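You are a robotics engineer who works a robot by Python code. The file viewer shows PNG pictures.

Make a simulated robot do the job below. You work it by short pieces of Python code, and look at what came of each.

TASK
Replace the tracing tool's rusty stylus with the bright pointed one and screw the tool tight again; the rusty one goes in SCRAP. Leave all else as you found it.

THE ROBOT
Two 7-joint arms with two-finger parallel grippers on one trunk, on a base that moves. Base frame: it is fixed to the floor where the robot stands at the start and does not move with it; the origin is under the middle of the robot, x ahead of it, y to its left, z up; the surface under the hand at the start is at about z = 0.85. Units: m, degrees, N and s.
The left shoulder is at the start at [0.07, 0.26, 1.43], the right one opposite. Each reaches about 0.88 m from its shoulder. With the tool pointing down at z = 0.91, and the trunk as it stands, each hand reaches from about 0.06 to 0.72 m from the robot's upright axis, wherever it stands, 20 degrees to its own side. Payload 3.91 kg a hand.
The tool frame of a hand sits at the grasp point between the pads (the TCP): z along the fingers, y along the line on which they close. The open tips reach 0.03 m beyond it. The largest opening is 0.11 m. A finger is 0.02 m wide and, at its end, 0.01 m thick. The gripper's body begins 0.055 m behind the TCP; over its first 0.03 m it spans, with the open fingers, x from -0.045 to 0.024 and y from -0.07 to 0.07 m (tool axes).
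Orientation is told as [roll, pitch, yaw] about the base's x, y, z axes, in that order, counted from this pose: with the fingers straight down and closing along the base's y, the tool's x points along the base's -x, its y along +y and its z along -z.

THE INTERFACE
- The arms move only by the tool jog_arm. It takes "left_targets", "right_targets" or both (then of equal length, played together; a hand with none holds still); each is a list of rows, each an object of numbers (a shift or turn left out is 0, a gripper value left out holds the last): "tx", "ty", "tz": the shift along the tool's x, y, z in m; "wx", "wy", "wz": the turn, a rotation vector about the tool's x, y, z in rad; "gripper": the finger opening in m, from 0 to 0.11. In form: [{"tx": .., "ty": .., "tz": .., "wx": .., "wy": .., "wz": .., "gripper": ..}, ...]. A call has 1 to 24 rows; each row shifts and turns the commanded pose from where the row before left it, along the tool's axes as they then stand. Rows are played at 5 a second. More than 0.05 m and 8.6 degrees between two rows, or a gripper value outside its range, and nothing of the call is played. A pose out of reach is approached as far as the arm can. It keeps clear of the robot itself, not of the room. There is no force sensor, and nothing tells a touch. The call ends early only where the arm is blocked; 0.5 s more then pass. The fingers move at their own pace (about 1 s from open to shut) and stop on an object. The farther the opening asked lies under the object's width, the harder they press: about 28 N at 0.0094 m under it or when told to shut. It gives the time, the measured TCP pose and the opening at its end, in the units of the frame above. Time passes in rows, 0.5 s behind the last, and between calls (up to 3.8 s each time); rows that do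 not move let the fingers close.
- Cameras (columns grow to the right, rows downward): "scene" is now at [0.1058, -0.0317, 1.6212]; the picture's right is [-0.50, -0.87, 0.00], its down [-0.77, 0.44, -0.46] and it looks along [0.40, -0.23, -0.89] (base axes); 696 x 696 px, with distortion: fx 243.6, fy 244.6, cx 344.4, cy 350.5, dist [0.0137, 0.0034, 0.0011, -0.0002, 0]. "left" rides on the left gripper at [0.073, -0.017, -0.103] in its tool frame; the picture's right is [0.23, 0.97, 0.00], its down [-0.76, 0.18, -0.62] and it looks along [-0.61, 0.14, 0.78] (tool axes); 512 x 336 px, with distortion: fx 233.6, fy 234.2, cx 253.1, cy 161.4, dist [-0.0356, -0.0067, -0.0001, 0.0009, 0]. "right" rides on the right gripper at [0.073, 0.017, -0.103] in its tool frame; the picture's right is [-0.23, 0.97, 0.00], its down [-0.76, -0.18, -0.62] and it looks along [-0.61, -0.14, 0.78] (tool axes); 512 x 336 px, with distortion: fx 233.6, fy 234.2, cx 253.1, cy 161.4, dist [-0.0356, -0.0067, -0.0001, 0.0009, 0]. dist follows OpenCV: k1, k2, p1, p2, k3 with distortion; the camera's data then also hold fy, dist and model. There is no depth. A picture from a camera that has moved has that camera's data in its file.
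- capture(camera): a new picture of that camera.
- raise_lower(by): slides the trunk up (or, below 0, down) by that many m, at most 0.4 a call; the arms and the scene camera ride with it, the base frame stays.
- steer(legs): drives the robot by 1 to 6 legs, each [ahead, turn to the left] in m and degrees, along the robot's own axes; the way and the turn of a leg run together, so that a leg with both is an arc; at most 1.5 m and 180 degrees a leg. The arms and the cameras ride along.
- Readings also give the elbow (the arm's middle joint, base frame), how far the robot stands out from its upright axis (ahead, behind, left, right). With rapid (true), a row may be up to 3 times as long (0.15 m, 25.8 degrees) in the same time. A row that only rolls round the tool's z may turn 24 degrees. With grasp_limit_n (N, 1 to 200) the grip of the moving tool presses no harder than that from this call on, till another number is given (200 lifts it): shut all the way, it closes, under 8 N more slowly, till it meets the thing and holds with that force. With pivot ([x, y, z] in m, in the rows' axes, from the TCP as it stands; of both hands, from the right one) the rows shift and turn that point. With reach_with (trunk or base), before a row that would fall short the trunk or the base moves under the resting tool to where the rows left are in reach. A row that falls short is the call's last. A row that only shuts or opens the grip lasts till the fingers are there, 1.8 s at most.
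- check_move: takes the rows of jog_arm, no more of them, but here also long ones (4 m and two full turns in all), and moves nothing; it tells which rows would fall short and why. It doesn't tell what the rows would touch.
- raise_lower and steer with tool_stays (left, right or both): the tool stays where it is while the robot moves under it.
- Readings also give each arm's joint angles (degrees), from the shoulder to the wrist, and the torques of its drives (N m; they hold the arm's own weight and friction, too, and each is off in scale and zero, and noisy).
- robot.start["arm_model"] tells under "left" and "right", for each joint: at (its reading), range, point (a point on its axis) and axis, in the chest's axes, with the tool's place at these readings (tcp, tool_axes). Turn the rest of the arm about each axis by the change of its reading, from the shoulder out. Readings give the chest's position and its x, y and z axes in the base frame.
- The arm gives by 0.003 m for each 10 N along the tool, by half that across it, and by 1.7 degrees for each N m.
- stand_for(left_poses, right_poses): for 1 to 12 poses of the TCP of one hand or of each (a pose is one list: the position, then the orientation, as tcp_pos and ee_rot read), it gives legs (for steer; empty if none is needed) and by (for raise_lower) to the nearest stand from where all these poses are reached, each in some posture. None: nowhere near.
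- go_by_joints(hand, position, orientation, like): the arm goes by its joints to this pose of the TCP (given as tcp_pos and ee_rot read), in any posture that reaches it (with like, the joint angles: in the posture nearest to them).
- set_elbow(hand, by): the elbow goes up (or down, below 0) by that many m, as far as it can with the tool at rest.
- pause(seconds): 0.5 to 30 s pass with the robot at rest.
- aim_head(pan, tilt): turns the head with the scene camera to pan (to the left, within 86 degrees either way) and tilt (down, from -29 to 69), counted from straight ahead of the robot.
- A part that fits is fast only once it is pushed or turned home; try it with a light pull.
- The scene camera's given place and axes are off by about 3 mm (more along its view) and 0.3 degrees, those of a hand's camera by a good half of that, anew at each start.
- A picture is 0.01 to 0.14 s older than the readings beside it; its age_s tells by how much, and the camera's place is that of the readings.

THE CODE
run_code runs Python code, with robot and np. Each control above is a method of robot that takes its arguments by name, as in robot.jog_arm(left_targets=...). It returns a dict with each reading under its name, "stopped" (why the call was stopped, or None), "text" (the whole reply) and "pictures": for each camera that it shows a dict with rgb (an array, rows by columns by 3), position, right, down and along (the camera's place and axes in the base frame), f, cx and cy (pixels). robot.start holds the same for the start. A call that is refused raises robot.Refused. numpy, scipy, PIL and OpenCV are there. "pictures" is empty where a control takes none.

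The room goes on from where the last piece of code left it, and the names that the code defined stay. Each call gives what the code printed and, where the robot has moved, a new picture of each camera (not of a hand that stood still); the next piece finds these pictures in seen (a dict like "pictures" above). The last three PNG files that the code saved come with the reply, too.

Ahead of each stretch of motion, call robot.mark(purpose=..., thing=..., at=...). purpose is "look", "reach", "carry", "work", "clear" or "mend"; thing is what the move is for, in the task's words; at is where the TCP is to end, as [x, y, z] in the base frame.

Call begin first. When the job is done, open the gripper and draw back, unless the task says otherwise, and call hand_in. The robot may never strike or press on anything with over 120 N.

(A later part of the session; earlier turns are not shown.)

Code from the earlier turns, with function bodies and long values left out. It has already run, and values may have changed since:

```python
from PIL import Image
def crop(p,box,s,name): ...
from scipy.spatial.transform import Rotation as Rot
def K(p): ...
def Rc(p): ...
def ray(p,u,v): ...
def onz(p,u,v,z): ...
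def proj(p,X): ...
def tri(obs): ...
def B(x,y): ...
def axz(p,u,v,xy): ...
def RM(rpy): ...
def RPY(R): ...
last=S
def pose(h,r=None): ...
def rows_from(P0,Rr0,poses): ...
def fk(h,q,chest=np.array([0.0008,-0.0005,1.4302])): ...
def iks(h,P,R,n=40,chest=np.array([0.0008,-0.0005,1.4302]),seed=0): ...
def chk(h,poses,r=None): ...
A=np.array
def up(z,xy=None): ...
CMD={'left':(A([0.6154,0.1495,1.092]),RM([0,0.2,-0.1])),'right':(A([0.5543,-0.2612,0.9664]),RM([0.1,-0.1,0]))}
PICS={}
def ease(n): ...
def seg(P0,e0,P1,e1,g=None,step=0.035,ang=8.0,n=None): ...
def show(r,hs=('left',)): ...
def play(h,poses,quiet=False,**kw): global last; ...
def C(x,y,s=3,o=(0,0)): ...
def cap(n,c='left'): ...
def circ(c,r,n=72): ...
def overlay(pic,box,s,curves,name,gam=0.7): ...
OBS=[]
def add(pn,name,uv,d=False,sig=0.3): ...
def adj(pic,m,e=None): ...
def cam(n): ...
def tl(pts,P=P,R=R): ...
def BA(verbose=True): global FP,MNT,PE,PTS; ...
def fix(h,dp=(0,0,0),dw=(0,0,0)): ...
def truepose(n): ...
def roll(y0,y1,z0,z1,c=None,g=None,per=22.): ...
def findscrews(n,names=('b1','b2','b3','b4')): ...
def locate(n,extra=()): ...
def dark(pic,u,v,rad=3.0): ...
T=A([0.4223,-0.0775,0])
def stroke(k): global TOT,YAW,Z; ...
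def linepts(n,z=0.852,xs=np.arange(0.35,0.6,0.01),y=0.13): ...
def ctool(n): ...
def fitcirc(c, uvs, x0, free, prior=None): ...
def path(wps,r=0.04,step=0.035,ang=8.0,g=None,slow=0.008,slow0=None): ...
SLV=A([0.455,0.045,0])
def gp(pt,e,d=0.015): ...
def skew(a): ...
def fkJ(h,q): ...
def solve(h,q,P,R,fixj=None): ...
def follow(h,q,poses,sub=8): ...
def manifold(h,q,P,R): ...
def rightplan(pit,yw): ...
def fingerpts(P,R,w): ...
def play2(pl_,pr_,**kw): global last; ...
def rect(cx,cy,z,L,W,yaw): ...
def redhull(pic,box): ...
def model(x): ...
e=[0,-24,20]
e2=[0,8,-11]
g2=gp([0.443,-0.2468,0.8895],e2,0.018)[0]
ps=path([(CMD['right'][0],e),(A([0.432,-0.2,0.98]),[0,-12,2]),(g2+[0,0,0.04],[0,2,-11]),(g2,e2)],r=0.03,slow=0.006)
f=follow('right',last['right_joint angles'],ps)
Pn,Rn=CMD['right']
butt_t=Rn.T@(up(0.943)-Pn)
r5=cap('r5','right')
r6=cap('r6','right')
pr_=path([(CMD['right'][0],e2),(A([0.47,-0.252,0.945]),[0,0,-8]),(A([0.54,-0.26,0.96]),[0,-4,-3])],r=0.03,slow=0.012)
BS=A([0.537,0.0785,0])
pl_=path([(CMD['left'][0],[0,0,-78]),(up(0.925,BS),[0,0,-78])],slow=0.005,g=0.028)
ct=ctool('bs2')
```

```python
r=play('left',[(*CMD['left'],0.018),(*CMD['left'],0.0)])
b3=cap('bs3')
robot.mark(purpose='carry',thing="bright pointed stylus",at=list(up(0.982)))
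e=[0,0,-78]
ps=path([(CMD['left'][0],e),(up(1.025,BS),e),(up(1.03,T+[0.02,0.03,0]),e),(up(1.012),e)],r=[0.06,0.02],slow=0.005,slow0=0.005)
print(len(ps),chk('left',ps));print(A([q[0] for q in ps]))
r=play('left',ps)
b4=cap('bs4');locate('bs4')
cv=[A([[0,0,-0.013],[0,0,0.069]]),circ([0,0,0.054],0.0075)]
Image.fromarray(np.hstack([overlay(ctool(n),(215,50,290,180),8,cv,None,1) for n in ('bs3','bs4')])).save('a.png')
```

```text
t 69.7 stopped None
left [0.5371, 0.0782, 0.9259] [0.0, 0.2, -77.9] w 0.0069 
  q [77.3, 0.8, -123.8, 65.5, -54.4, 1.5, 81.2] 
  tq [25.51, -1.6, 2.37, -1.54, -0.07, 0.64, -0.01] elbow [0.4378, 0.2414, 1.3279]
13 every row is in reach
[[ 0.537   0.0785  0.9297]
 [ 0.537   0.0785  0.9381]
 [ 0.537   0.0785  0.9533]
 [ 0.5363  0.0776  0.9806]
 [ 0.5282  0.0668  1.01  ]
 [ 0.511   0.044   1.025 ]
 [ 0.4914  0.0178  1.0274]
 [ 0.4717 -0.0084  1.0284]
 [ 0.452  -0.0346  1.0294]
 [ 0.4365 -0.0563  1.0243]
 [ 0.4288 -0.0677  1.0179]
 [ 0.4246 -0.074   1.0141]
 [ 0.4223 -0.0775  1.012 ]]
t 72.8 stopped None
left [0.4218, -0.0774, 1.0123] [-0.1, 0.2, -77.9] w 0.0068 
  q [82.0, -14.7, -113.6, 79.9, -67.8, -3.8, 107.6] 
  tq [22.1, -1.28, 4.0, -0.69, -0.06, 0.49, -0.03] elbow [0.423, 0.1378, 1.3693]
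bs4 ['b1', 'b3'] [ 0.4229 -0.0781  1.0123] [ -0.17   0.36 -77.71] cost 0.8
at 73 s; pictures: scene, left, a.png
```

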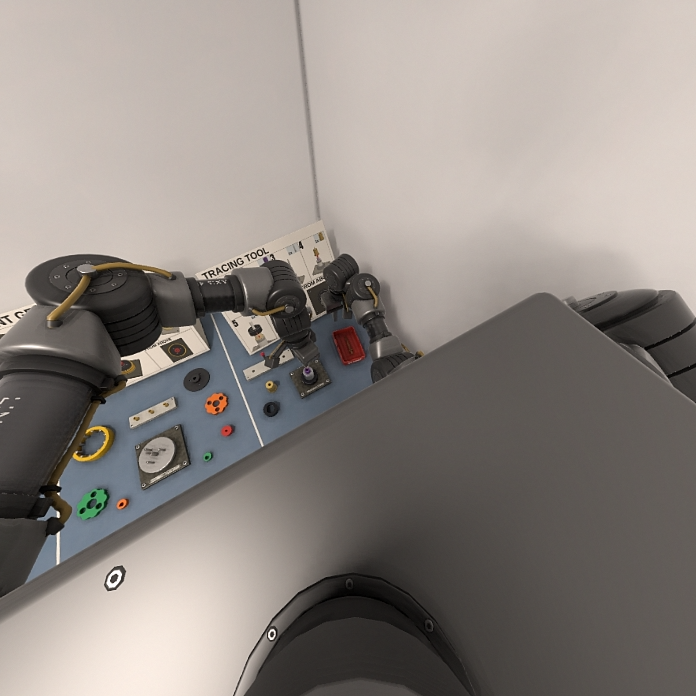

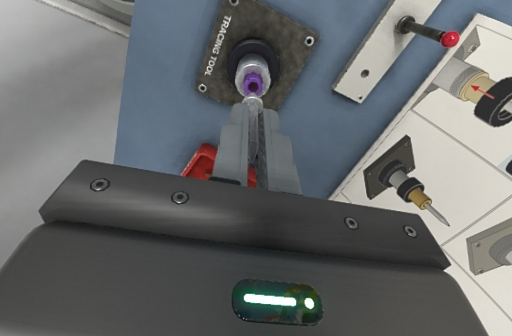

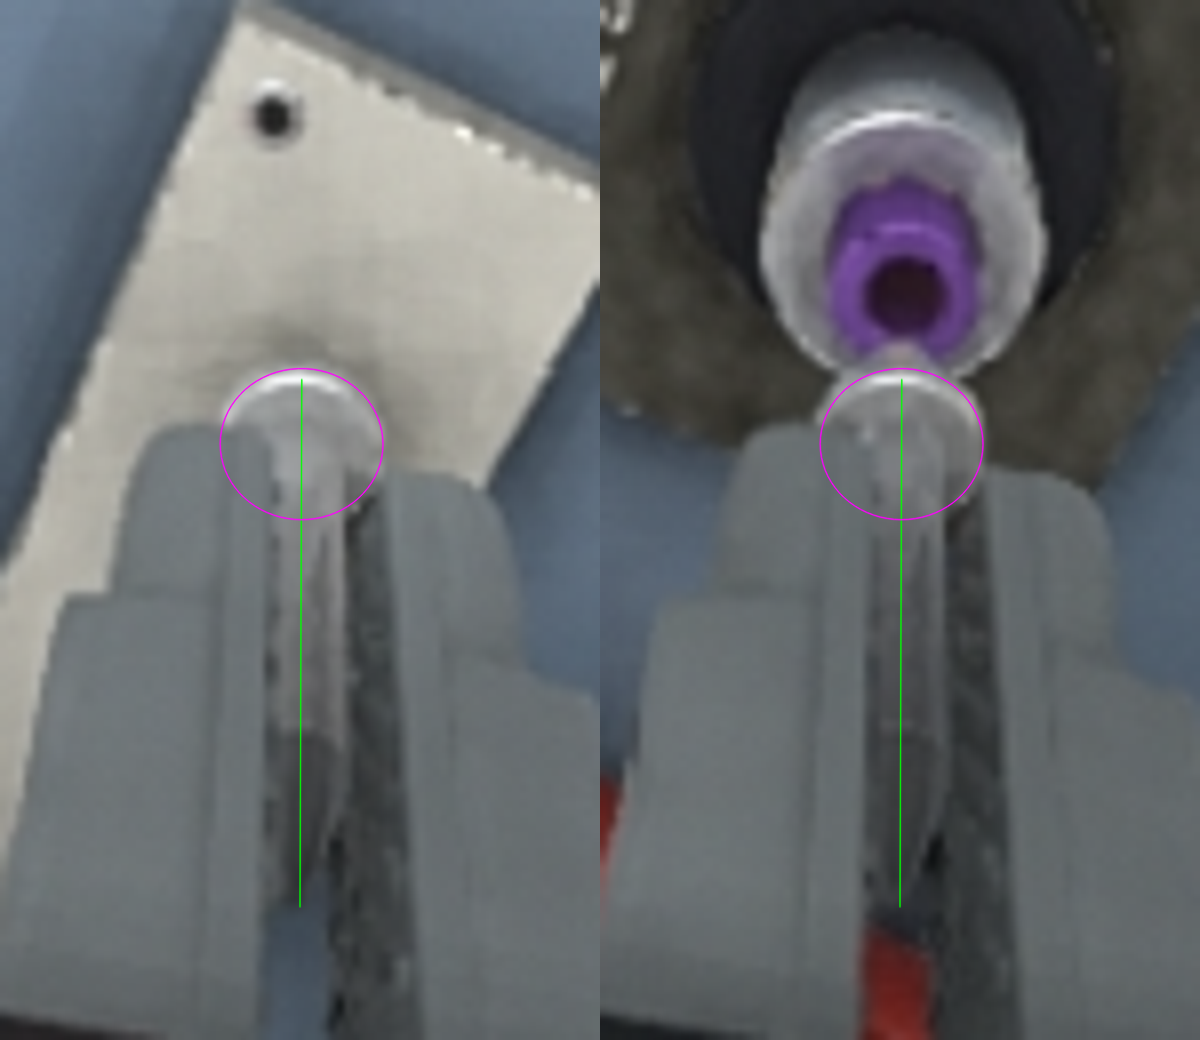

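```python
for n in ('n1','n4','v1','v2','bs1','bs4','v4','s4b','g8'):
    for k,uv in findscrews(n):
        if uv[1]>6: add(n,k,uv,False,0.2)
OBS[:]=[o for o in OBS if not(o[1][1].isdigit() and o[1][0]=='b' and o[2][1]<5.5)]
for n in ('n1','v2','bs1','bs2','bs3','bs4','v4','n4','v1'):
    for k in ('rs1','rs2'):
        uv=proj(cam(n),PTS[k])[0]
        if 4<uv[0]<508 and 5<uv[1]<140 and not(185<uv[0]<330 and uv[1]>95):
            u2=A(dark(PICS[n],*uv))
            print(n,k,(u2-uv).round(1))
            if np.linalg.norm(u2-uv)<2: add(n,k,u2,False,0.25)
add('bs2','b4',(43,138),True,0.3)
add('n1','btip',C(582,538,12,(385,65)),sig=.5);add('bs1','btip',C(373,607,6,(190,10)),sig=.5);add('bs2','btip',C(331,793,7,(205,50)),sig=.5)
add('w1','bcol',C(420,300,8,(250,30)),sig=.5);add('n1','bcol',C(205,252,12,(385,65)),sig=.5);add('v4','bcol',C(1030-720,285,12,(340,140)),sig=.5);add('bs2','bcol',C(333,388,7,(205,50)),sig=.5)
BA()
for n in ('bs2','bs3','bs4'):
    if n in PE: P,R=truepose(n);print(n,P,RPY(R))
Image.fromarray(overlay(ctool('bs4'),(232,62,274,122),16,[],None,0.8)).save('a.png')
```

```text
n1 rs1 [ 0.3 -0. ]
v2 rs2 [ 0.2 -0.1]
bs1 rs1 [0.7 1.1]
bs2 rs1 [2.  1.1]
bs3 rs1 [1.6 1.2]
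bs4 rs2 [ 0.4 -0.1]
v4 rs1 [1.3 1.2]
n4 rs2 [ 0.6 -0.2]
v1 rs2 [ 0.7 -0.1]
cost 50.18261089365716 mount [ 1.1  1.4 -3.  -5.  -1.   1.9] +- [0.3 0.7 0.9 1.7 1.3 1.4] finger [0.3012 0.9185 0.3186]
bs1 [ 0.1  0.4  0.   0.9 -0.  -0.3]
bs2 [-0.3 -0.1 -0.2  0.3 -1.  -1. ]
bs4 [-0.   0.6 -0.1  1.9  0.3  0.4]
g1 [ 0.7 -0.2 -0.2  0.1 -0.3  0.2]
g2 [ 1.3  0.1 -0.2 -0.3 -1.9 -0.6]
g3 [-0.4  0.4 -0.2  2.4 -0.7 -0.3]
g8 [-0.5  0.7  0.1  1.3  1.  -0.2]
n1 [ 0.3 -0.3  0.1 -1.6 -1.  -0.1]
n4 [-0.5 -0.4 -0.2 -1.   1.6 -0.7]
s4b [ 0.5 -0.2  0.2 -0.6 -0.8  0.6]
v1 [-0.4 -0.2 -0.2 -0.7  1.5 -0.3]
v2 [ 0.1 -0.4  0.1 -2.3 -0.7 -0.2]
v4 [-1.  -0.6  0.2 -1.7  2.   0.2]
w1 [ 0.8 -0.  -0.  -0.1 -2.4  0.8]
w2 [ 0.7  0.  -0.2 -0.4 -2.2 -0.3]
w3 [-0.6 -0.1  0.7  0.8 -0.   0.6]
w4 [-0.2  0.6  0.2  0.3  0.1  0.2]
b1 [ 0.4639 -0.0309  0.8614] [0.2 0.2 1.1]
b2 [ 0.464  -0.1234  0.8615] [0.3 0.2 1.2]
b3 [ 0.3818 -0.1233  0.8615] [0.2 0.2 1.1]
b4 [ 0.3817 -0.0311  0.8611] [0.2 0.2 1.1]
ball [0.5381 0.0233 0.9314] [0.4 0.4 1.2]
bcol [0.5384 0.0786 0.8686] [0.5 0.4 1.3]
brass [ 0.4227 -0.0773  0.9449] [0.2 0.2 1.1]
btip [0.5381 0.0786 0.9369] [0.4 0.4 1.2]
hole [ 0.538  -0.0319  0.8588] [0.3 0.3 1.2]
rs1 [0.5242 0.1025 0.8605] [0.4 0.4 1.2]
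rs2 [ 0.5521 -0.056   0.8605] [0.4 0.3 1.2]
rtip [ 0.4227 -0.0774  0.9949] [0.3 0.3 1.1]
[] [-0.6 -0.3  0.6  0.4  0.9  0.3  1.   0.6  0.2 -0.2  1.1  1.2 -1.  -1.4]
bs2 [0.5379 0.0801 0.9253] [  0.0099   0.3663 -77.8005]
bs4 [ 0.4235 -0.0777  1.0122] [ -0.1051   0.4581 -77.7335]
at 73 s; pictures: a.png
```

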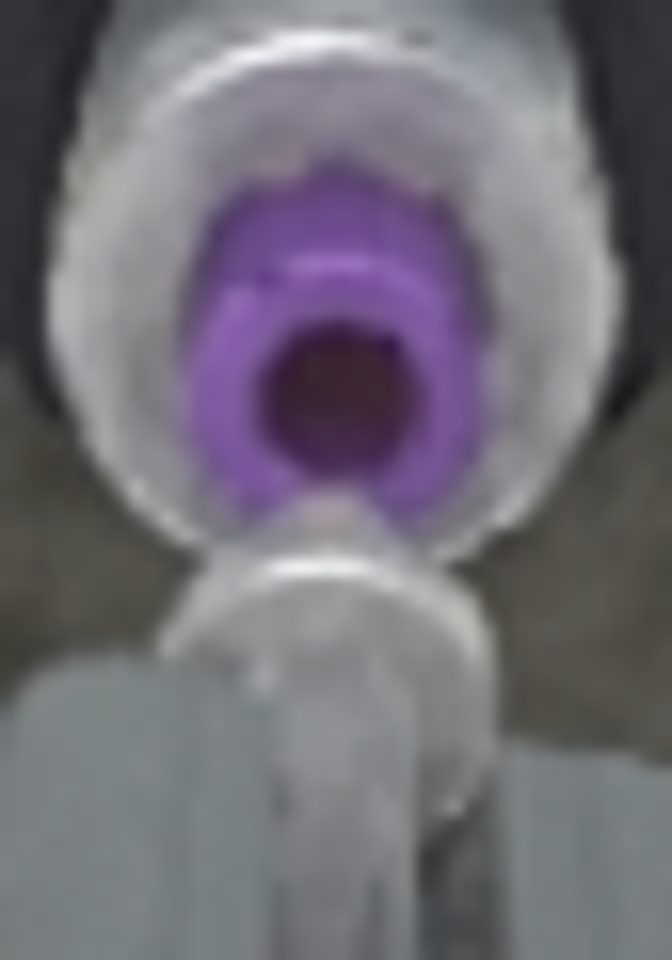

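```python
T=A([0.4227,-0.0773,0])
ct=ctool('bs4');P4,R4=truepose('bs4');o=(232,62)
hole=[C(*q,16,o) for q in [(258,400),(282,343),(340,320),(398,343),(421,400),(398,457),(340,480),(282,457)]]
for zs in (0.922,0.9235,0.925):
    print(zs,fitcirc(cam('bs4'),hole,[T[0],T[1],zs,0.004],[0,1,3])[0], fitcirc(ct,hole,[0,0,P4[2]-zs,0.004],[0,1,3])[0])
outer=[C(*q,16,o) for q in [(185,400),(225,295),(338,255),(445,295),(490,400),(450,505),(225,505)]]
print('outer',fitcirc(cam('bs4'),outer,[T[0],T[1],0.9235,0.0075],[0,2,3]))
body=[C(*q,16,o) for q in [(47,290),(130,115),(335,28),(540,115),(625,290),(555,475),(470,548),(205,550),(120,475)]]
print('body',fitcirc(cam('bs4'),body,[T[0],T[1],0.908,0.016],[0,2,3]))
colr=[C(*q,16,o) for q in [(165,650),(235,580),(325,557),(420,582),(485,650),(497,720),(470,795)]]
for zc in (0.055,0.0567,0.058): print('collar',fitcirc(ct,colr,[0,0,zc,0.0075],[0,1,3]))
print('tip',onz(ct,*C(331,793,7,(205,50)),-0.0116),'collar bs2',onz(ct,*C(333,388,7,(205,50)),0.0567))
print('butt edge',[onz(ct,*C(330,492,16,o),z) for z in (0.070,0.072,0.074)])
print('axis tilt',R4.T@A([0,0,-1]), 'T in tool',R4.T@(up(0.9235)-P4))
```

```text
0.922 [ 0.4234 -0.0772  0.922   0.0044] [-0.0002  0.0002  0.0902  0.0044]
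0.9235 [ 0.4232 -0.0766  0.9235  0.0044] [0.0004 0.0001 0.0887 0.0044]
0.925 [ 0.4229 -0.0761  0.925   0.0043] [ 0.001  -0.0001  0.0872  0.0043]
outer (array([ 0.4233, -0.0773,  0.9225,  0.0082]), array([-0.09,  0.18, -0.13,  0.04, -0.02,  0.04, -0.01]))
body (array([ 0.4232, -0.0773,  0.9087,  0.0159]), array([ 0.45, -0.07, -0.2 , -0.16,  0.43, -0.14, -0.04, -0.01, -0.27]))
collar (array([-0.0018, -0.0001,  0.055 ,  0.008 ]), array([ 0.1 , -0.07, -0.09, -0.  ,  0.13,  0.03, -0.11]))
collar (array([-0.0026,  0.0001,  0.0567,  0.0081]), array([ 0.1 , -0.07, -0.09, -0.  ,  0.13,  0.03, -0.11]))
collar (array([-0.0032,  0.0002,  0.058 ,  0.0082]), array([ 0.1 , -0.07, -0.09, -0.  ,  0.14,  0.03, -0.11]))
tip [-0.0015  0.0001 -0.0116] collar bs2 [-0.0014  0.      0.0567]
butt edge [array([ 0.0029, -0.001 ,  0.07  ]), array([ 0.0021, -0.0008,  0.072 ]), array([ 0.0013, -0.0006,  0.074 ])]
axis tilt [-0.008   0.0018  1.    ] T in tool [-0.0002 -0.0005  0.0888]
at 73 s; pictures: none, as the robot has not moved
```

```python
c1=ctool('bs1');P1,_=truepose('bs1')
print('bs1 tip',onz(c1,*C(373,607,6,(190,10)),P1[2]-0.9369),P1)
Pc,Rc_=CMD['left']
Pc=Pc+Rc_@A([0.0014,0.0002,0])
R_=Rot.from_rotvec(Rc_@np.radians([0,0,0])).as_matrix()@Rc_
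r=play('left',[(up(1.004,Pc),Rc_,None),(up(0.999,Pc),Rc_,None),(up(0.997,Pc),Rc_,None)])
b5=cap('bs5');P5,R5=locate('bs5')
print('hole in tool',R5.T@(A([0.4233,-0.0772,0.9225])-P5))
Image.fromarray(overlay(cam('bs5'),(232,66,274,126),16,[circ([0.4233,-0.0772,0.9225],0.0044),circ([0.4233,-0.0772,0.9225],0.0082),circ([0.4232,-0.0773,0.9087],0.0159)],None,0.8)).save('a.png')
```

```text
bs1 tip [-0.0022 -0.0001  0.0486] [0.5377 0.0804 0.9855]
t 73.7 stopped None
left [0.4219, -0.0758, 0.9946] [-0.1, 0.2, -77.9] w 0.0068 
  q [80.3, -14.8, -114.7, 78.3, -66.7, -4.6, 106.3] 
  tq [22.06, -2.49, 4.08, -1.75, -0.12, 0.45, -0.02] elbow [0.4208, 0.1363, 1.3586]
bs5 ['b1', 'b3'] [ 0.4234 -0.076   0.996 ] [ -0.18   0.43 -77.75] cost 1.3
hole in tool [-0.0017 -0.0001  0.0735]
at 74 s; pictures: scene, left, a.png
```

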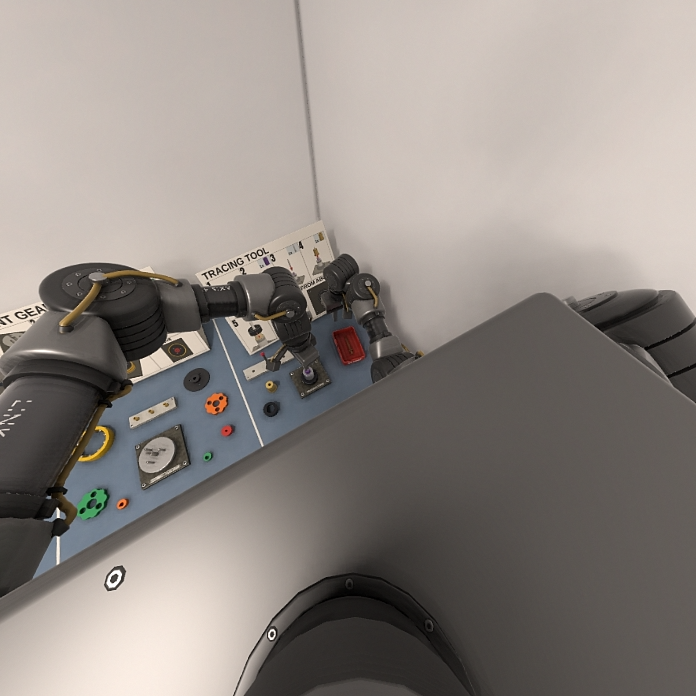

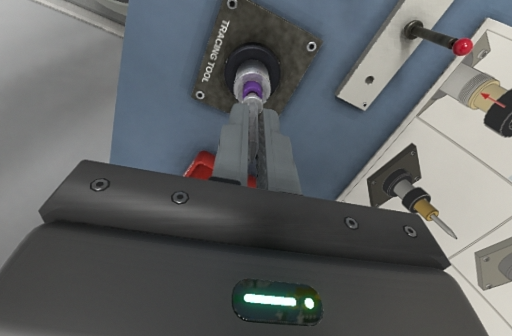

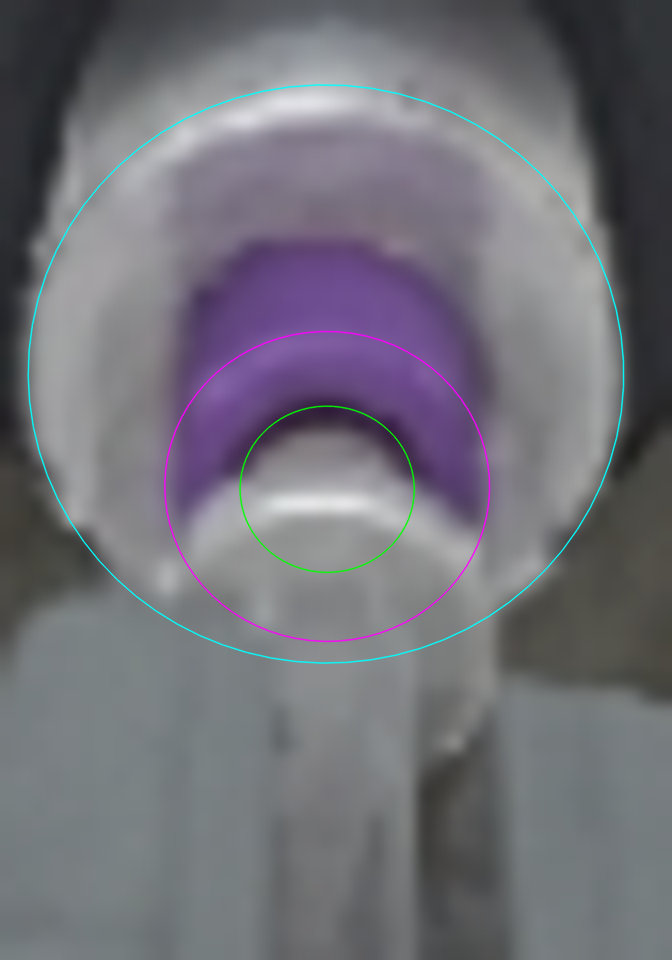

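```python
r=play('left',[(up(z,Pc),Rc_,None) for z in (0.9955,0.994,0.9925,0.991,0.9895)])
b6=cap('bs6');P6,R6=locate('bs6')
ims=[overlay(cam('bs6'),(232,66,274,126),16,[],None,0.8)]
if P6[2]<0.9915:
    r=play('left',[(up(z,Pc),Rc_,None) for z in (0.987,0.9845,0.9825,0.9815)])
    b7=cap('bs7');P7,R7=locate('bs7');ims.append(overlay(cam('bs7'),(232,66,274,126),16,[],None,0.8))
Image.fromarray(np.hstack(ims)).save('a.png')
```

```text
t 74.9 stopped None
left [0.4224, -0.0757, 0.9906] [-0.1, 0.2, -77.9] w 0.0068 
  q [79.6, -15.0, -115.2, 77.3, -66.2, -4.9, 105.6] 
  tq [21.56, -2.63, 3.17, -1.72, -0.09, 0.52, -0.14] elbow [0.4192, 0.1321, 1.3558]
bs6 ['b1', 'b3', 'b4'] [ 0.4233 -0.0761  0.9899] [ -0.13   0.44 -77.78] cost 0.3
t 75.9 stopped None
left [0.4226, -0.0747, 0.9839] [0.0, 0.2, -77.9] w 0.0068 
  q [78.8, -15.2, -115.7, 76.4, -65.8, -5.2, 105.1] 
  tq [18.56, -2.61, 2.7, -1.53, -0.03, 0.46, -0.22] elbow [0.4188, 0.1358, 1.3472]
bs7 ['b1', 'b3', 'b4'] [ 0.4227 -0.0758  0.9841] [ -0.     0.29 -77.71] cost 0.5
at 76 s; pictures: scene, left, a.png
```

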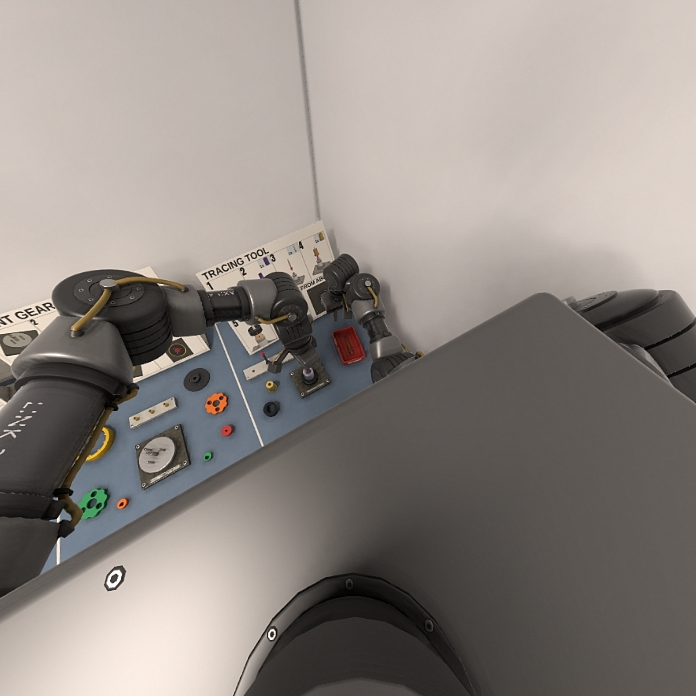

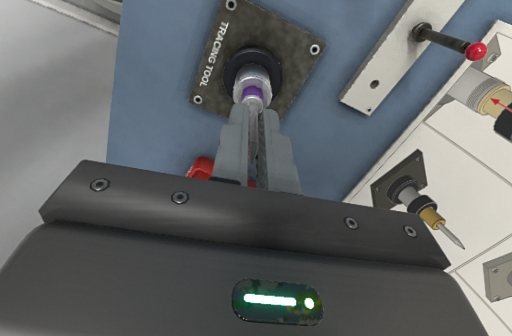

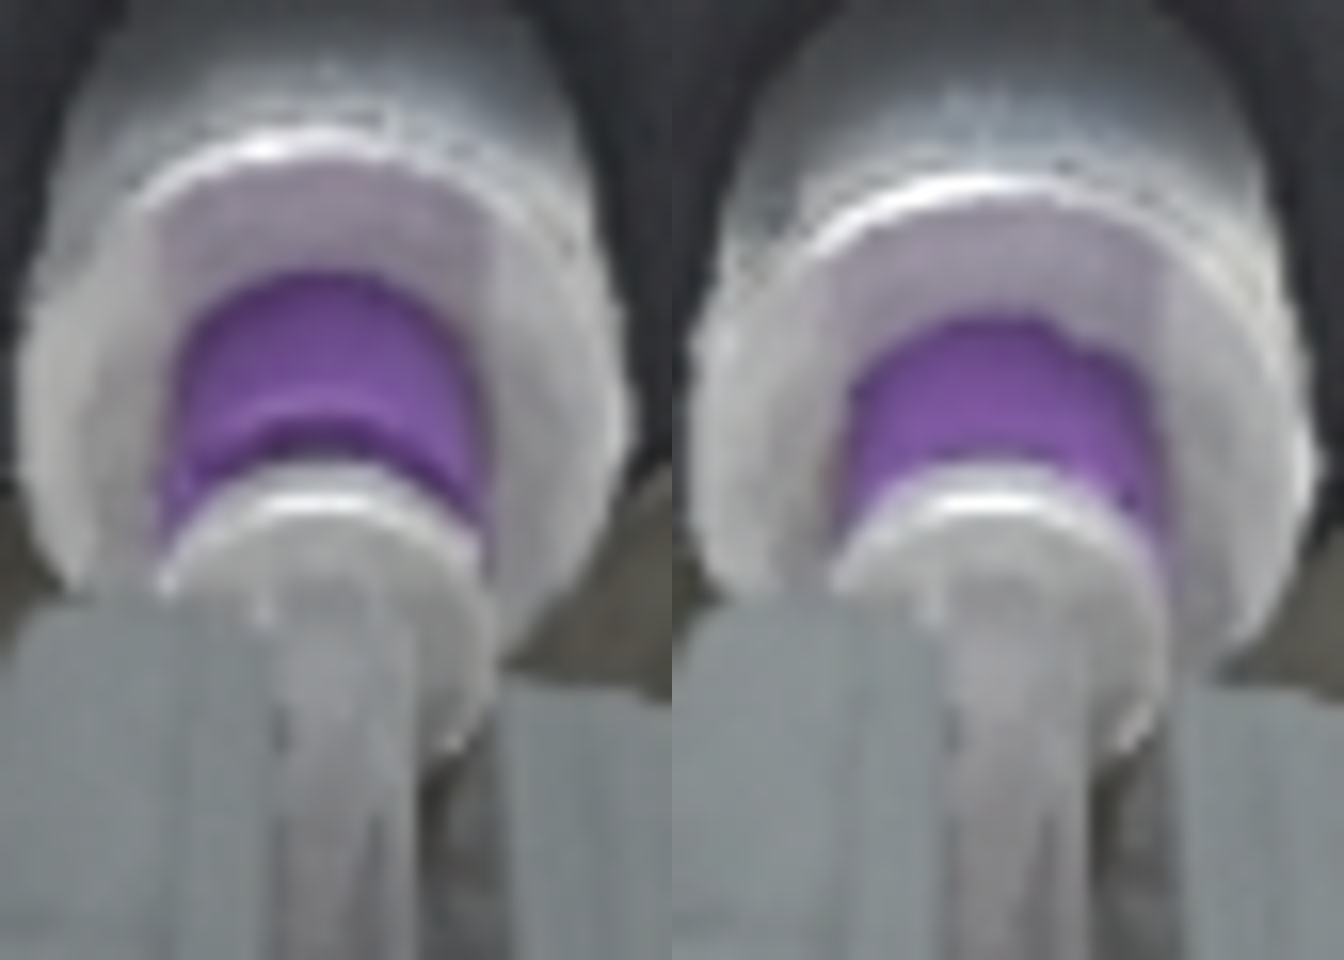

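```python
robot.mark(purpose='clear',thing="bright pointed stylus",at=list(up(0.984,Pc)))
r=play('left',[(up(0.9835,Pc),Rc_,None),(up(0.9835,Pc),Rc_,0.042)])
b8=cap('bs8');P8,R8=locate('bs8')
overlay(cam('bs8'),(215,60,290,180),8,[[up(0.9949)],circ(up(0.9267),0.008)],'a.png',0.9)
Image.fromarray(np.hstack([overlay(PICS['bs1'],(135,45,190,100),12,[],None,1),overlay(PICS['bs2'],(100,68,165,123),12,[],None,1)])).save('b.png')
```

```text
t 76.8 stopped None
left [0.4226, -0.0747, 0.9837] [-0.4, -0.1, -77.9] w 0.0422 
  q [78.8, -14.8, -115.5, 76.7, -65.5, -5.2, 104.9] 
  tq [21.58, -1.73, 3.85, -1.73, -0.11, 0.43, -0.12] elbow [0.4201, 0.1348, 1.3489]
bs8 ['b1', 'b2', 'b3', 'b4'] [ 0.4228 -0.0761  0.9839] [ -0.35   0.02 -77.68] cost 0.8
at 77 s; pictures: scene, left, a.png, b.png
```

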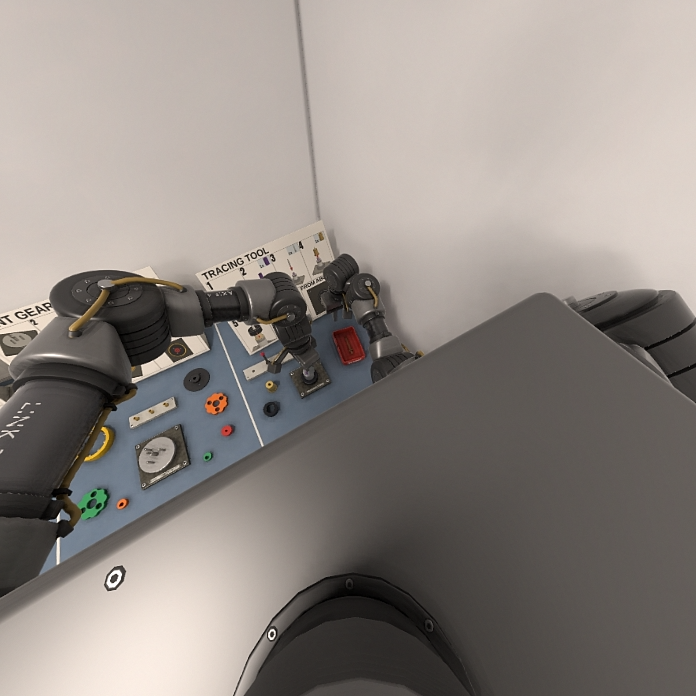

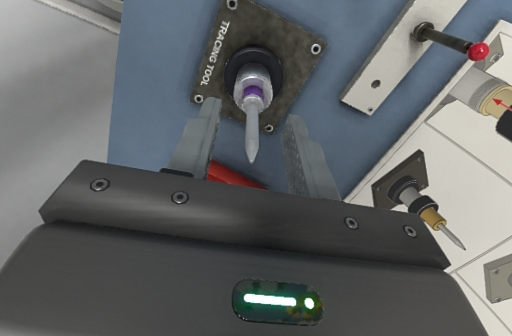

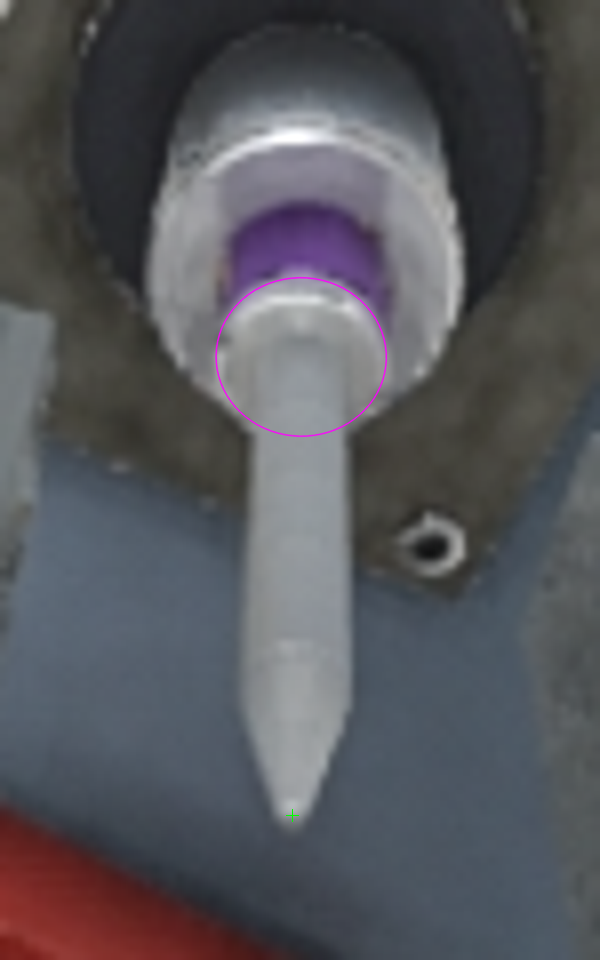

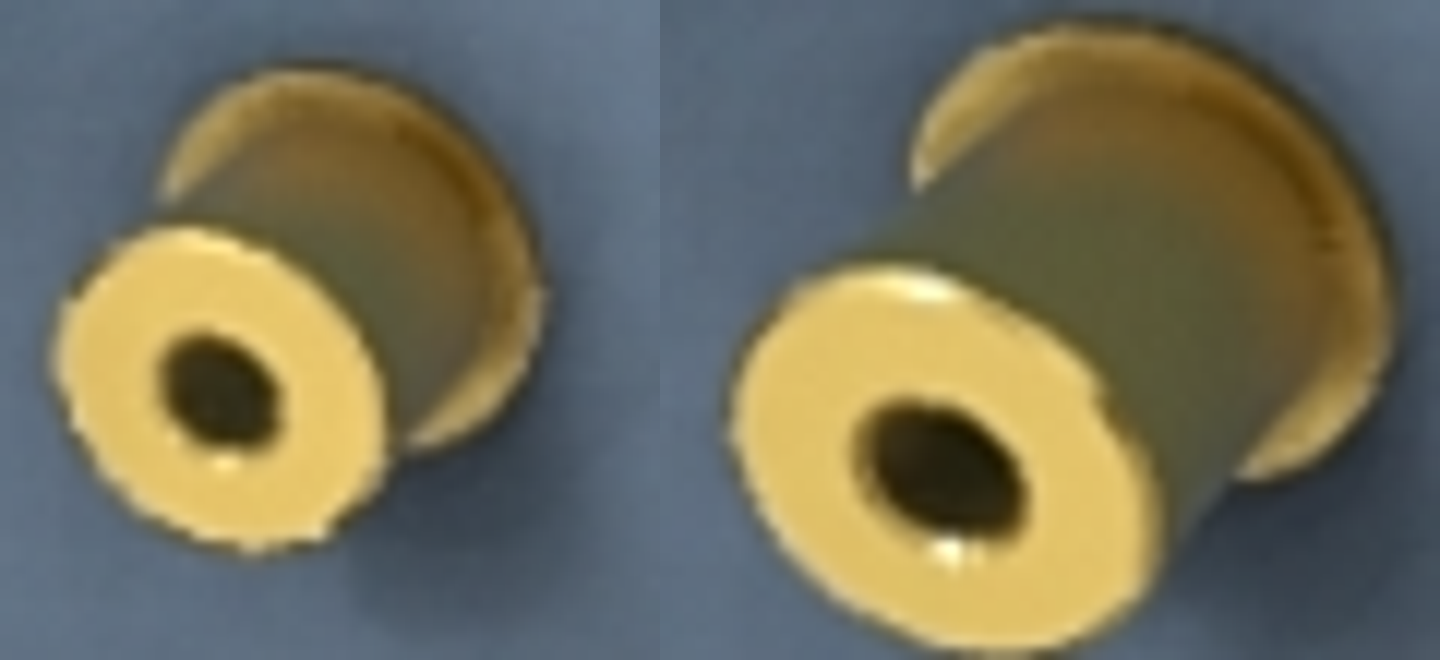

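```python
X,res=tri([(cam('bs1'),*C(221,392,12,(135,45))),(cam('bs2'),*C(942-660,470,12,(100,68))),(cam('v4'),*C(1162-780,453,6,(190,60)))]);print(X,res)
P,R=truepose('v4');print('v4',P,R.T@(X-P))
SLV2=SLV+RM([0,0,-60])@A([0.0007,0.0006,0]);SLV2[2]=0
print(SLV2)
e=[0,0,-78]
ps=path([(CMD['left'][0],e),(up(0.985,T+[-0.008,0.05,0]),e),(up(0.95,SLV2),[0,0,-70]),(up(0.894,SLV2),[0,0,-70])],r=0.035,slow=0.006,slow0=0.01)
print(len(ps),chk('left',ps));print(A([q[0] for q in ps]))
robot.mark(purpose='reach',thing="brass sleeve of the tracing tool",at=list(up(0.894,SLV2)))
r=play('left',ps)
k1=cap('k1')
cv=[circ([0,0,0.0105],0.0118),circ([0,0,0.0105],0.0049),circ([0,0,0.047],0.016)]
overlay(ctool('k1'),(205,70,305,170),9,cv,'a.png',0.9);
```

```text
[0.4548 0.0474 0.8842] [array([-0.1,  0.1]), array([ 0.1, -0. ]), array([ 0.1, -0.1])]
v4 [0.4554 0.0459 0.8948] [0.0016 0.0002 0.0105]
[0.4552 0.0459 0.    ]
9 every row is in reach
[[ 0.4208 -0.067   0.9838]
 [ 0.4189 -0.0506  0.9839]
 [ 0.4215 -0.0215  0.9797]
 [ 0.4332  0.0062  0.969 ]
 [ 0.447   0.0311  0.9544]
 [ 0.4546  0.0449  0.9272]
 [ 0.4552  0.0459  0.9094]
 [ 0.4552  0.0459  0.8995]
 [ 0.4552  0.0459  0.894 ]]
t 78.9 stopped None
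left [0.4556, 0.0462, 0.8935] [-0.4, -0.1, -70.3] w 0.0422 
  q [71.7, 0.2, -121.9, 76.3, -54.9, -10.5, 97.8] 
  tq [23.51, -0.82, 2.91, -1.23, 0.01, 0.27, -0.19] elbow [0.4238, 0.2351, 1.2962]
at 79 s; pictures: scene, left, a.png
```

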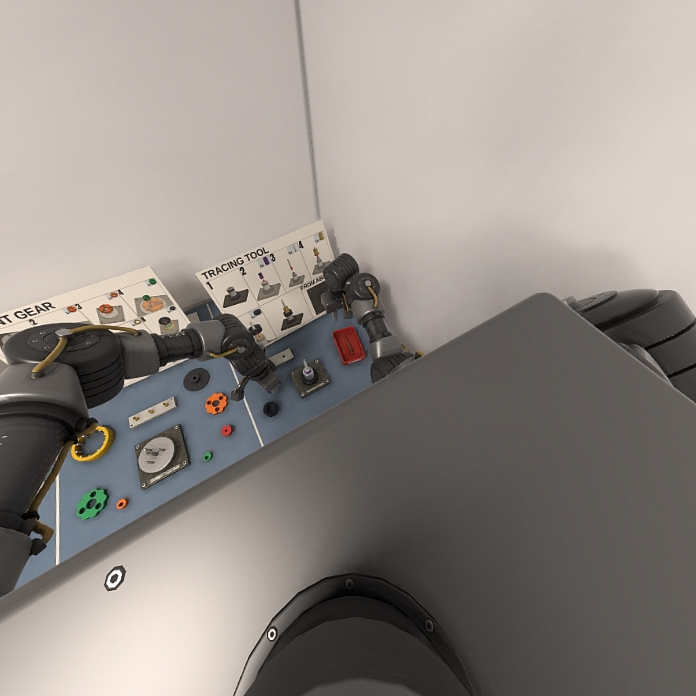

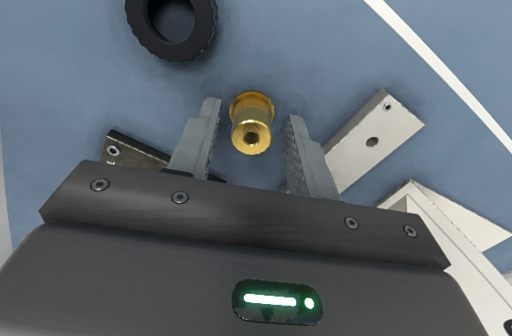

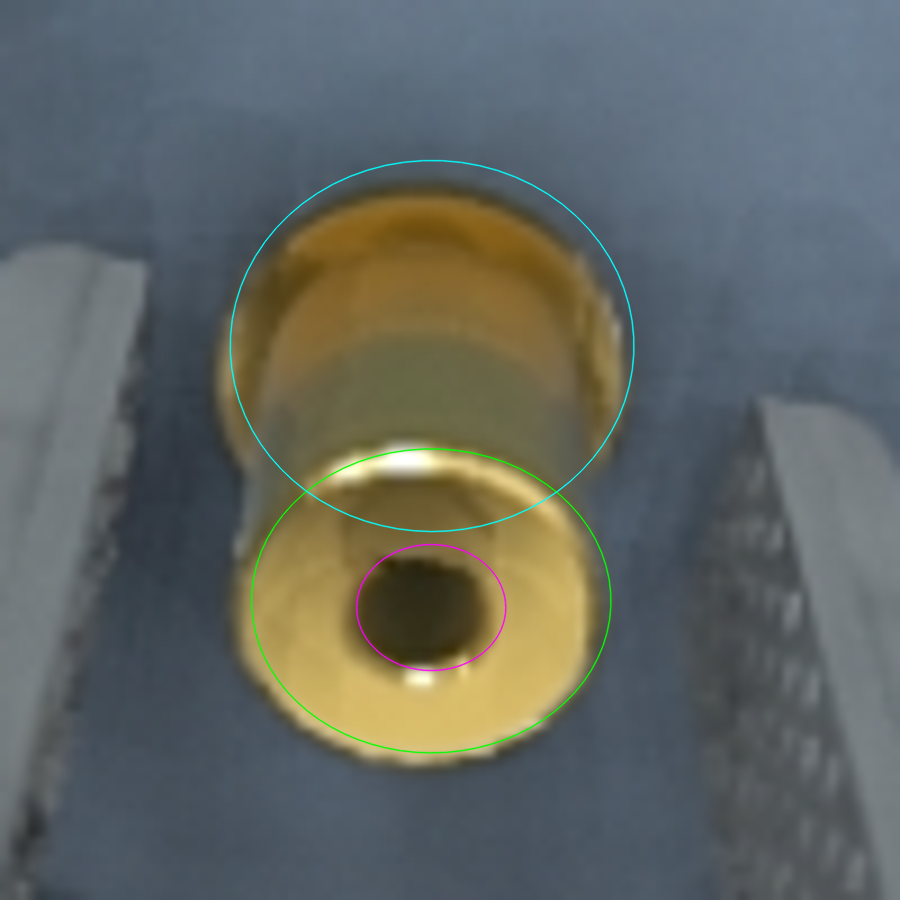

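```python
Pc,Rc_=CMD['left'];Pc=Pc+Rc_@A([-0.0003,-0.0007,0])
r=play('left',[(Pc,Rc_,0.032),(Pc,Rc_,0.0)])
k2=cap('k2')
robot.mark(purpose='carry',thing="brass sleeve of the tracing tool",at=list(up(0.955)))
e=[0,0,-78]
ps=path([(Pc,[0,0,-70]),(up(1.07,Pc),[0,0,-75]),(up(1.07,T+[0.005,0.02,0]),e),(up(1.055),e)],r=[0.07,0.015],slow=0.005,slow0=0.007)
print(len(ps),chk('left',ps));print(A([q[0] for q in ps]))
r=play('left',ps)
k3=cap('k3');P,R=locate('k3')
ct=ctool('k3')
cv=[circ([0,0,0.0105],0.0118),circ([0,0,0.0105],0.0049),circ([0,0,0.047],0.016)]
Image.fromarray(np.hstack([overlay(ctool('v2'),(215,45,290,165),8,cv,None,0.9),overlay(ct,(215,45,290,165),8,cv,None,0.9)])).save('a.png')
print(R.T@(up(0.9955)-P))
```

```text
t 80.3 stopped None
left [0.4551, 0.0457, 0.8937] [-0.1, -0.1, -69.7] w 0.0235 
  q [71.6, 0.2, -121.7, 76.4, -55.1, -10.7, 98.3] 
  tq [22.85, -1.71, 3.34, -1.22, -0.01, 0.74, -0.14] elbow [0.4238, 0.2351, 1.2962]
13 every row is in reach
[[ 0.4546  0.0454  0.9004]
 [ 0.4546  0.0454  0.9118]
 [ 0.4546  0.0454  0.9325]
 [ 0.4546  0.0454  0.9644]
 [ 0.4546  0.0454  0.9963]
 [ 0.4539  0.0427  1.0279]
 [ 0.4504  0.0294  1.0562]
 [ 0.4433  0.0021  1.0695]
 [ 0.4352 -0.0287  1.07  ]
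 [ 0.4285 -0.0543  1.0685]
 [ 0.4252 -0.0673  1.0625]
 [ 0.4236 -0.0737  1.0577]
 [ 0.4227 -0.0773  1.055 ]]
t 83.1 stopped None
left [0.4226, -0.0768, 1.0545] [-0.3, 0.1, -77.7] w 0.0235 
  q [87.5, -13.6, -111.2, 85.2, -69.2, -0.5, 111.5] 
  tq [21.41, 0.62, 4.25, -1.84, 0.04, 0.46, -0.01] elbow [0.4269, 0.1439, 1.4076]
k3 ['b1', 'b3'] [ 0.4242 -0.0761  1.056 ] [ -0.39   0.1  -77.59] cost 2.0
[-0.001  -0.0013  0.0605]
at 83 s; pictures: scene, left, a.png
```

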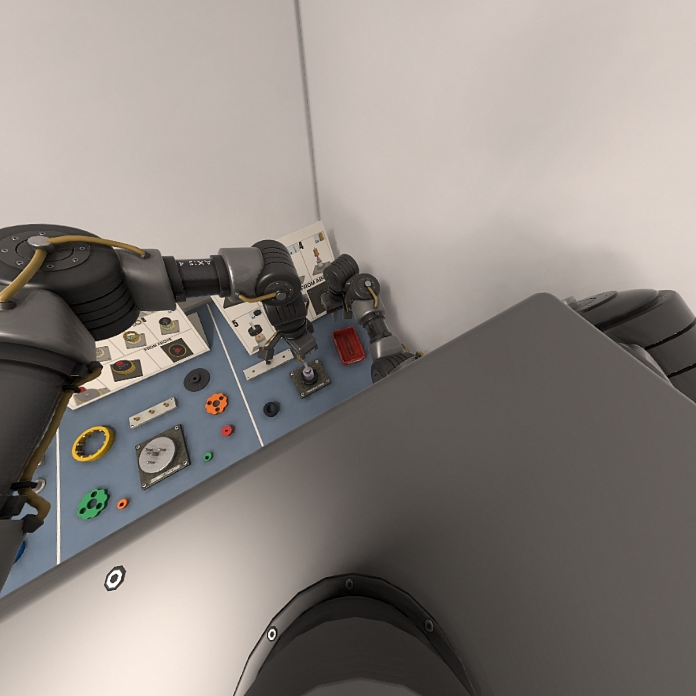

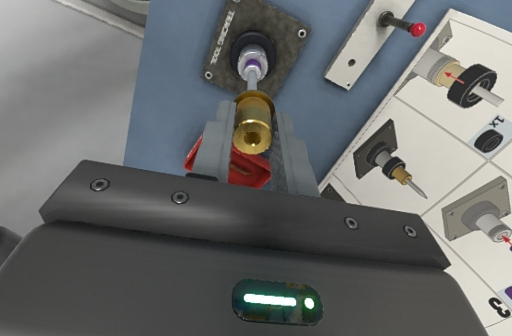

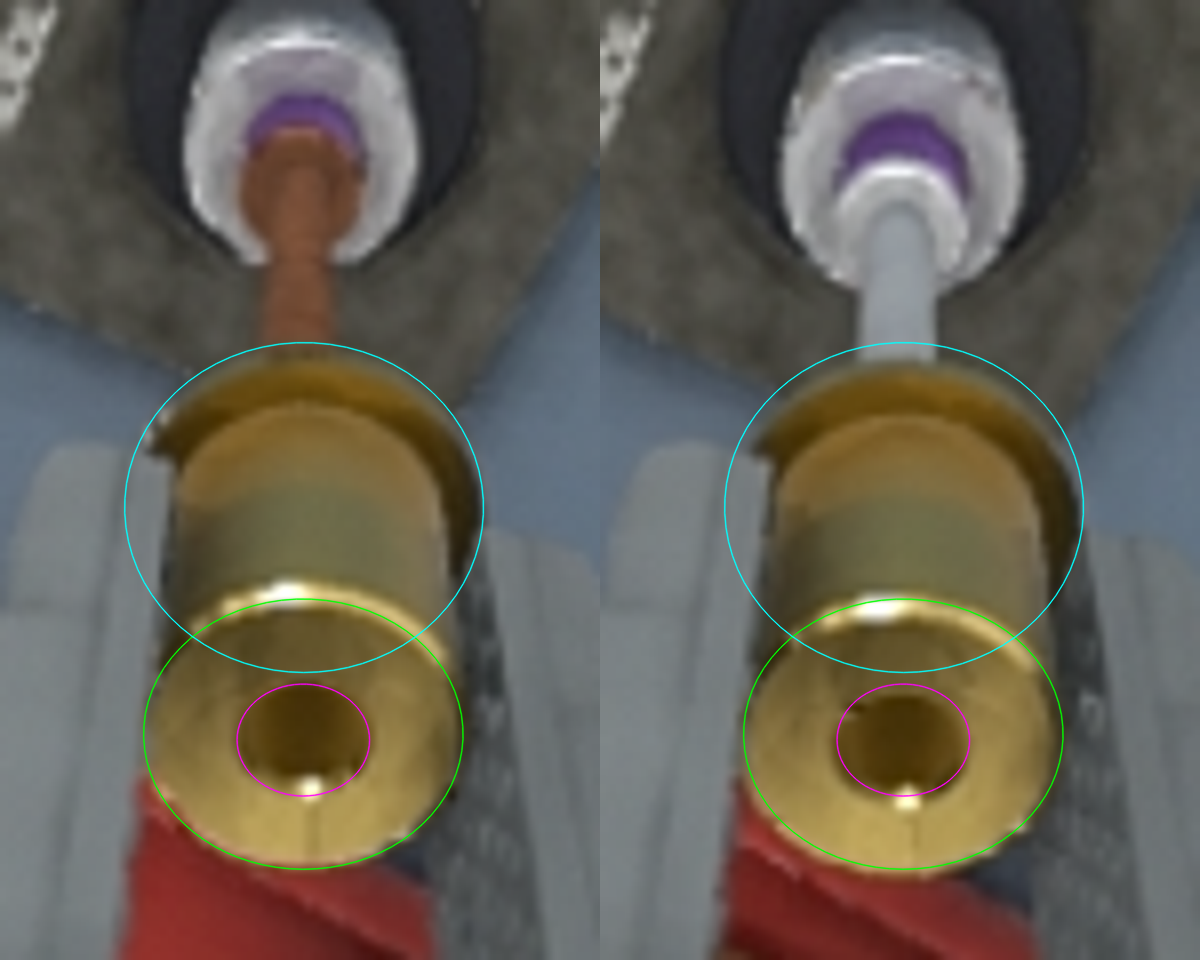

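```python
Pc=A([0.4223,-0.0773,0]);Rc_=RM([0,0,-78])
r=play('left',[(up(z,Pc),Rc_,None) for z in (1.049,1.040,1.030,1.021,1.013,1.005,0.996,0.988,0.982)])
k4=cap('k4');P,R=locate('k4');print(R.T@(up(0.93)-P))
overlay(ctool('k4'),(210,55,295,190),7,[],'a.png',0.9);
```

```text
t 85.3 stopped None
left [0.4223, -0.0767, 0.9811] [-0.3, 0.0, -77.7] w 0.0235 
  q [80.4, -15.6, -117.9, 77.2, -63.4, -3.4, 106.6] 
  tq [21.38, -1.56, 3.18, -2.83, 0.07, 0.47, -0.02] elbow [0.4222, 0.1311, 1.3532]
k4 ['b1', 'b3'] [ 0.4232 -0.0768  0.9821] [ -0.21   0.11 -77.54] cost 0.3
[-0.0005 -0.0004  0.0521]
at 85 s; pictures: scene, left, a.png
```

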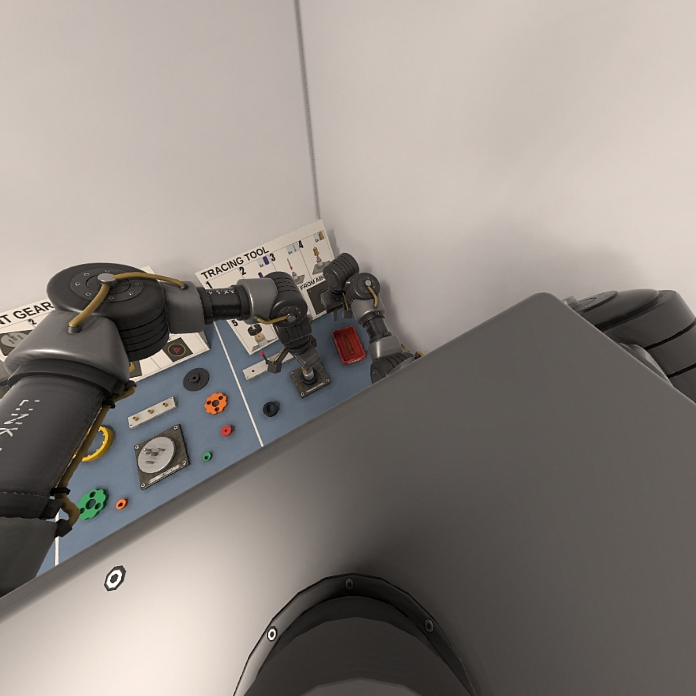

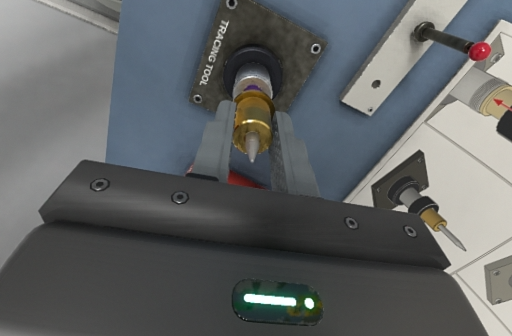

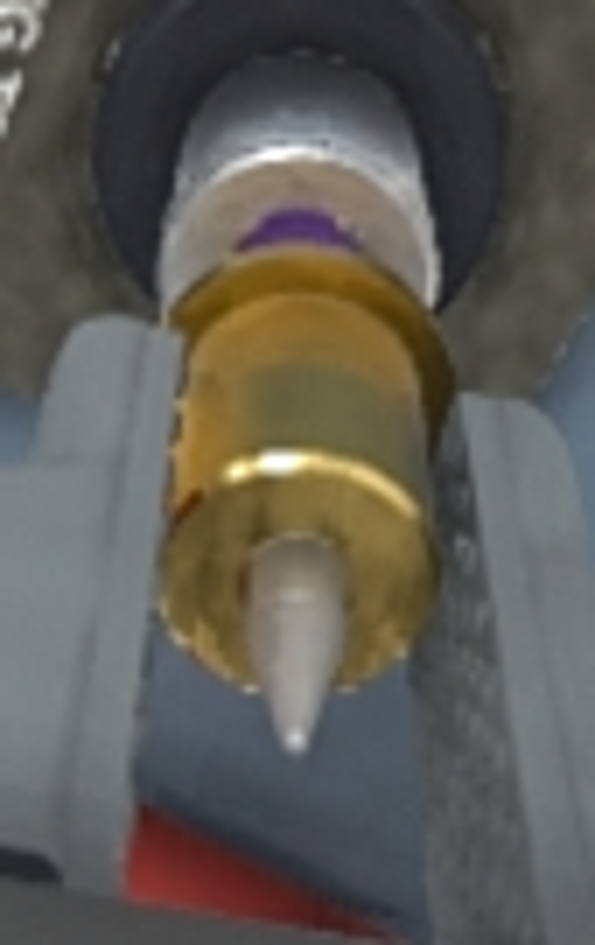

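```python
r=play('left',[(up(z,Pc),Rc_,None) for z in (0.979,0.976,0.973,0.970,0.967)])
k5=cap('k5');P,R=locate('k5')
if P[2]<0.969:
    r=play('left',[(up(z,Pc),Rc_,None) for z in (0.963,0.959,0.956,0.9535)])
    k5=cap('k5');P,R=locate('k5')
Image.fromarray(np.hstack([overlay(PICS[n],(210,45,295,190),7,[],None,0.9) for n in ('v1','k5')])).save('a.png')
```

```text
t 86.7 stopped None
left [0.422, -0.0773, 0.966] [-0.3, 0.1, -77.7] w 0.0235 
  q [77.0, -15.3, -116.3, 74.3, -64.8, -5.8, 103.5] 
  tq [23.0, -2.21, 3.81, -2.43, -0.14, 0.42, -0.13] elbow [0.4137, 0.1324, 1.3353]
k5 ['b1', 'b3', 'b4'] [ 0.4233 -0.0767  0.967 ] [ -0.36   0.12 -77.54] cost 0.7
t 87.7 stopped None
left [0.4223, -0.0758, 0.9553] [-0.2, 0.0, -77.7] w 0.0235 
  q [75.6, -15.6, -117.2, 72.5, -63.8, -6.3, 102.3] 
  tq [19.53, -2.2, 2.28, -1.15, -0.07, 0.67, -0.05] elbow [0.4109, 0.1287, 1.3263]
k5 ['b1', 'b3', 'b4'] [ 0.4231 -0.0769  0.9556] [ -0.22   0.11 -77.59] cost 1.4
at 88 s; pictures: scene, left, a.png
```

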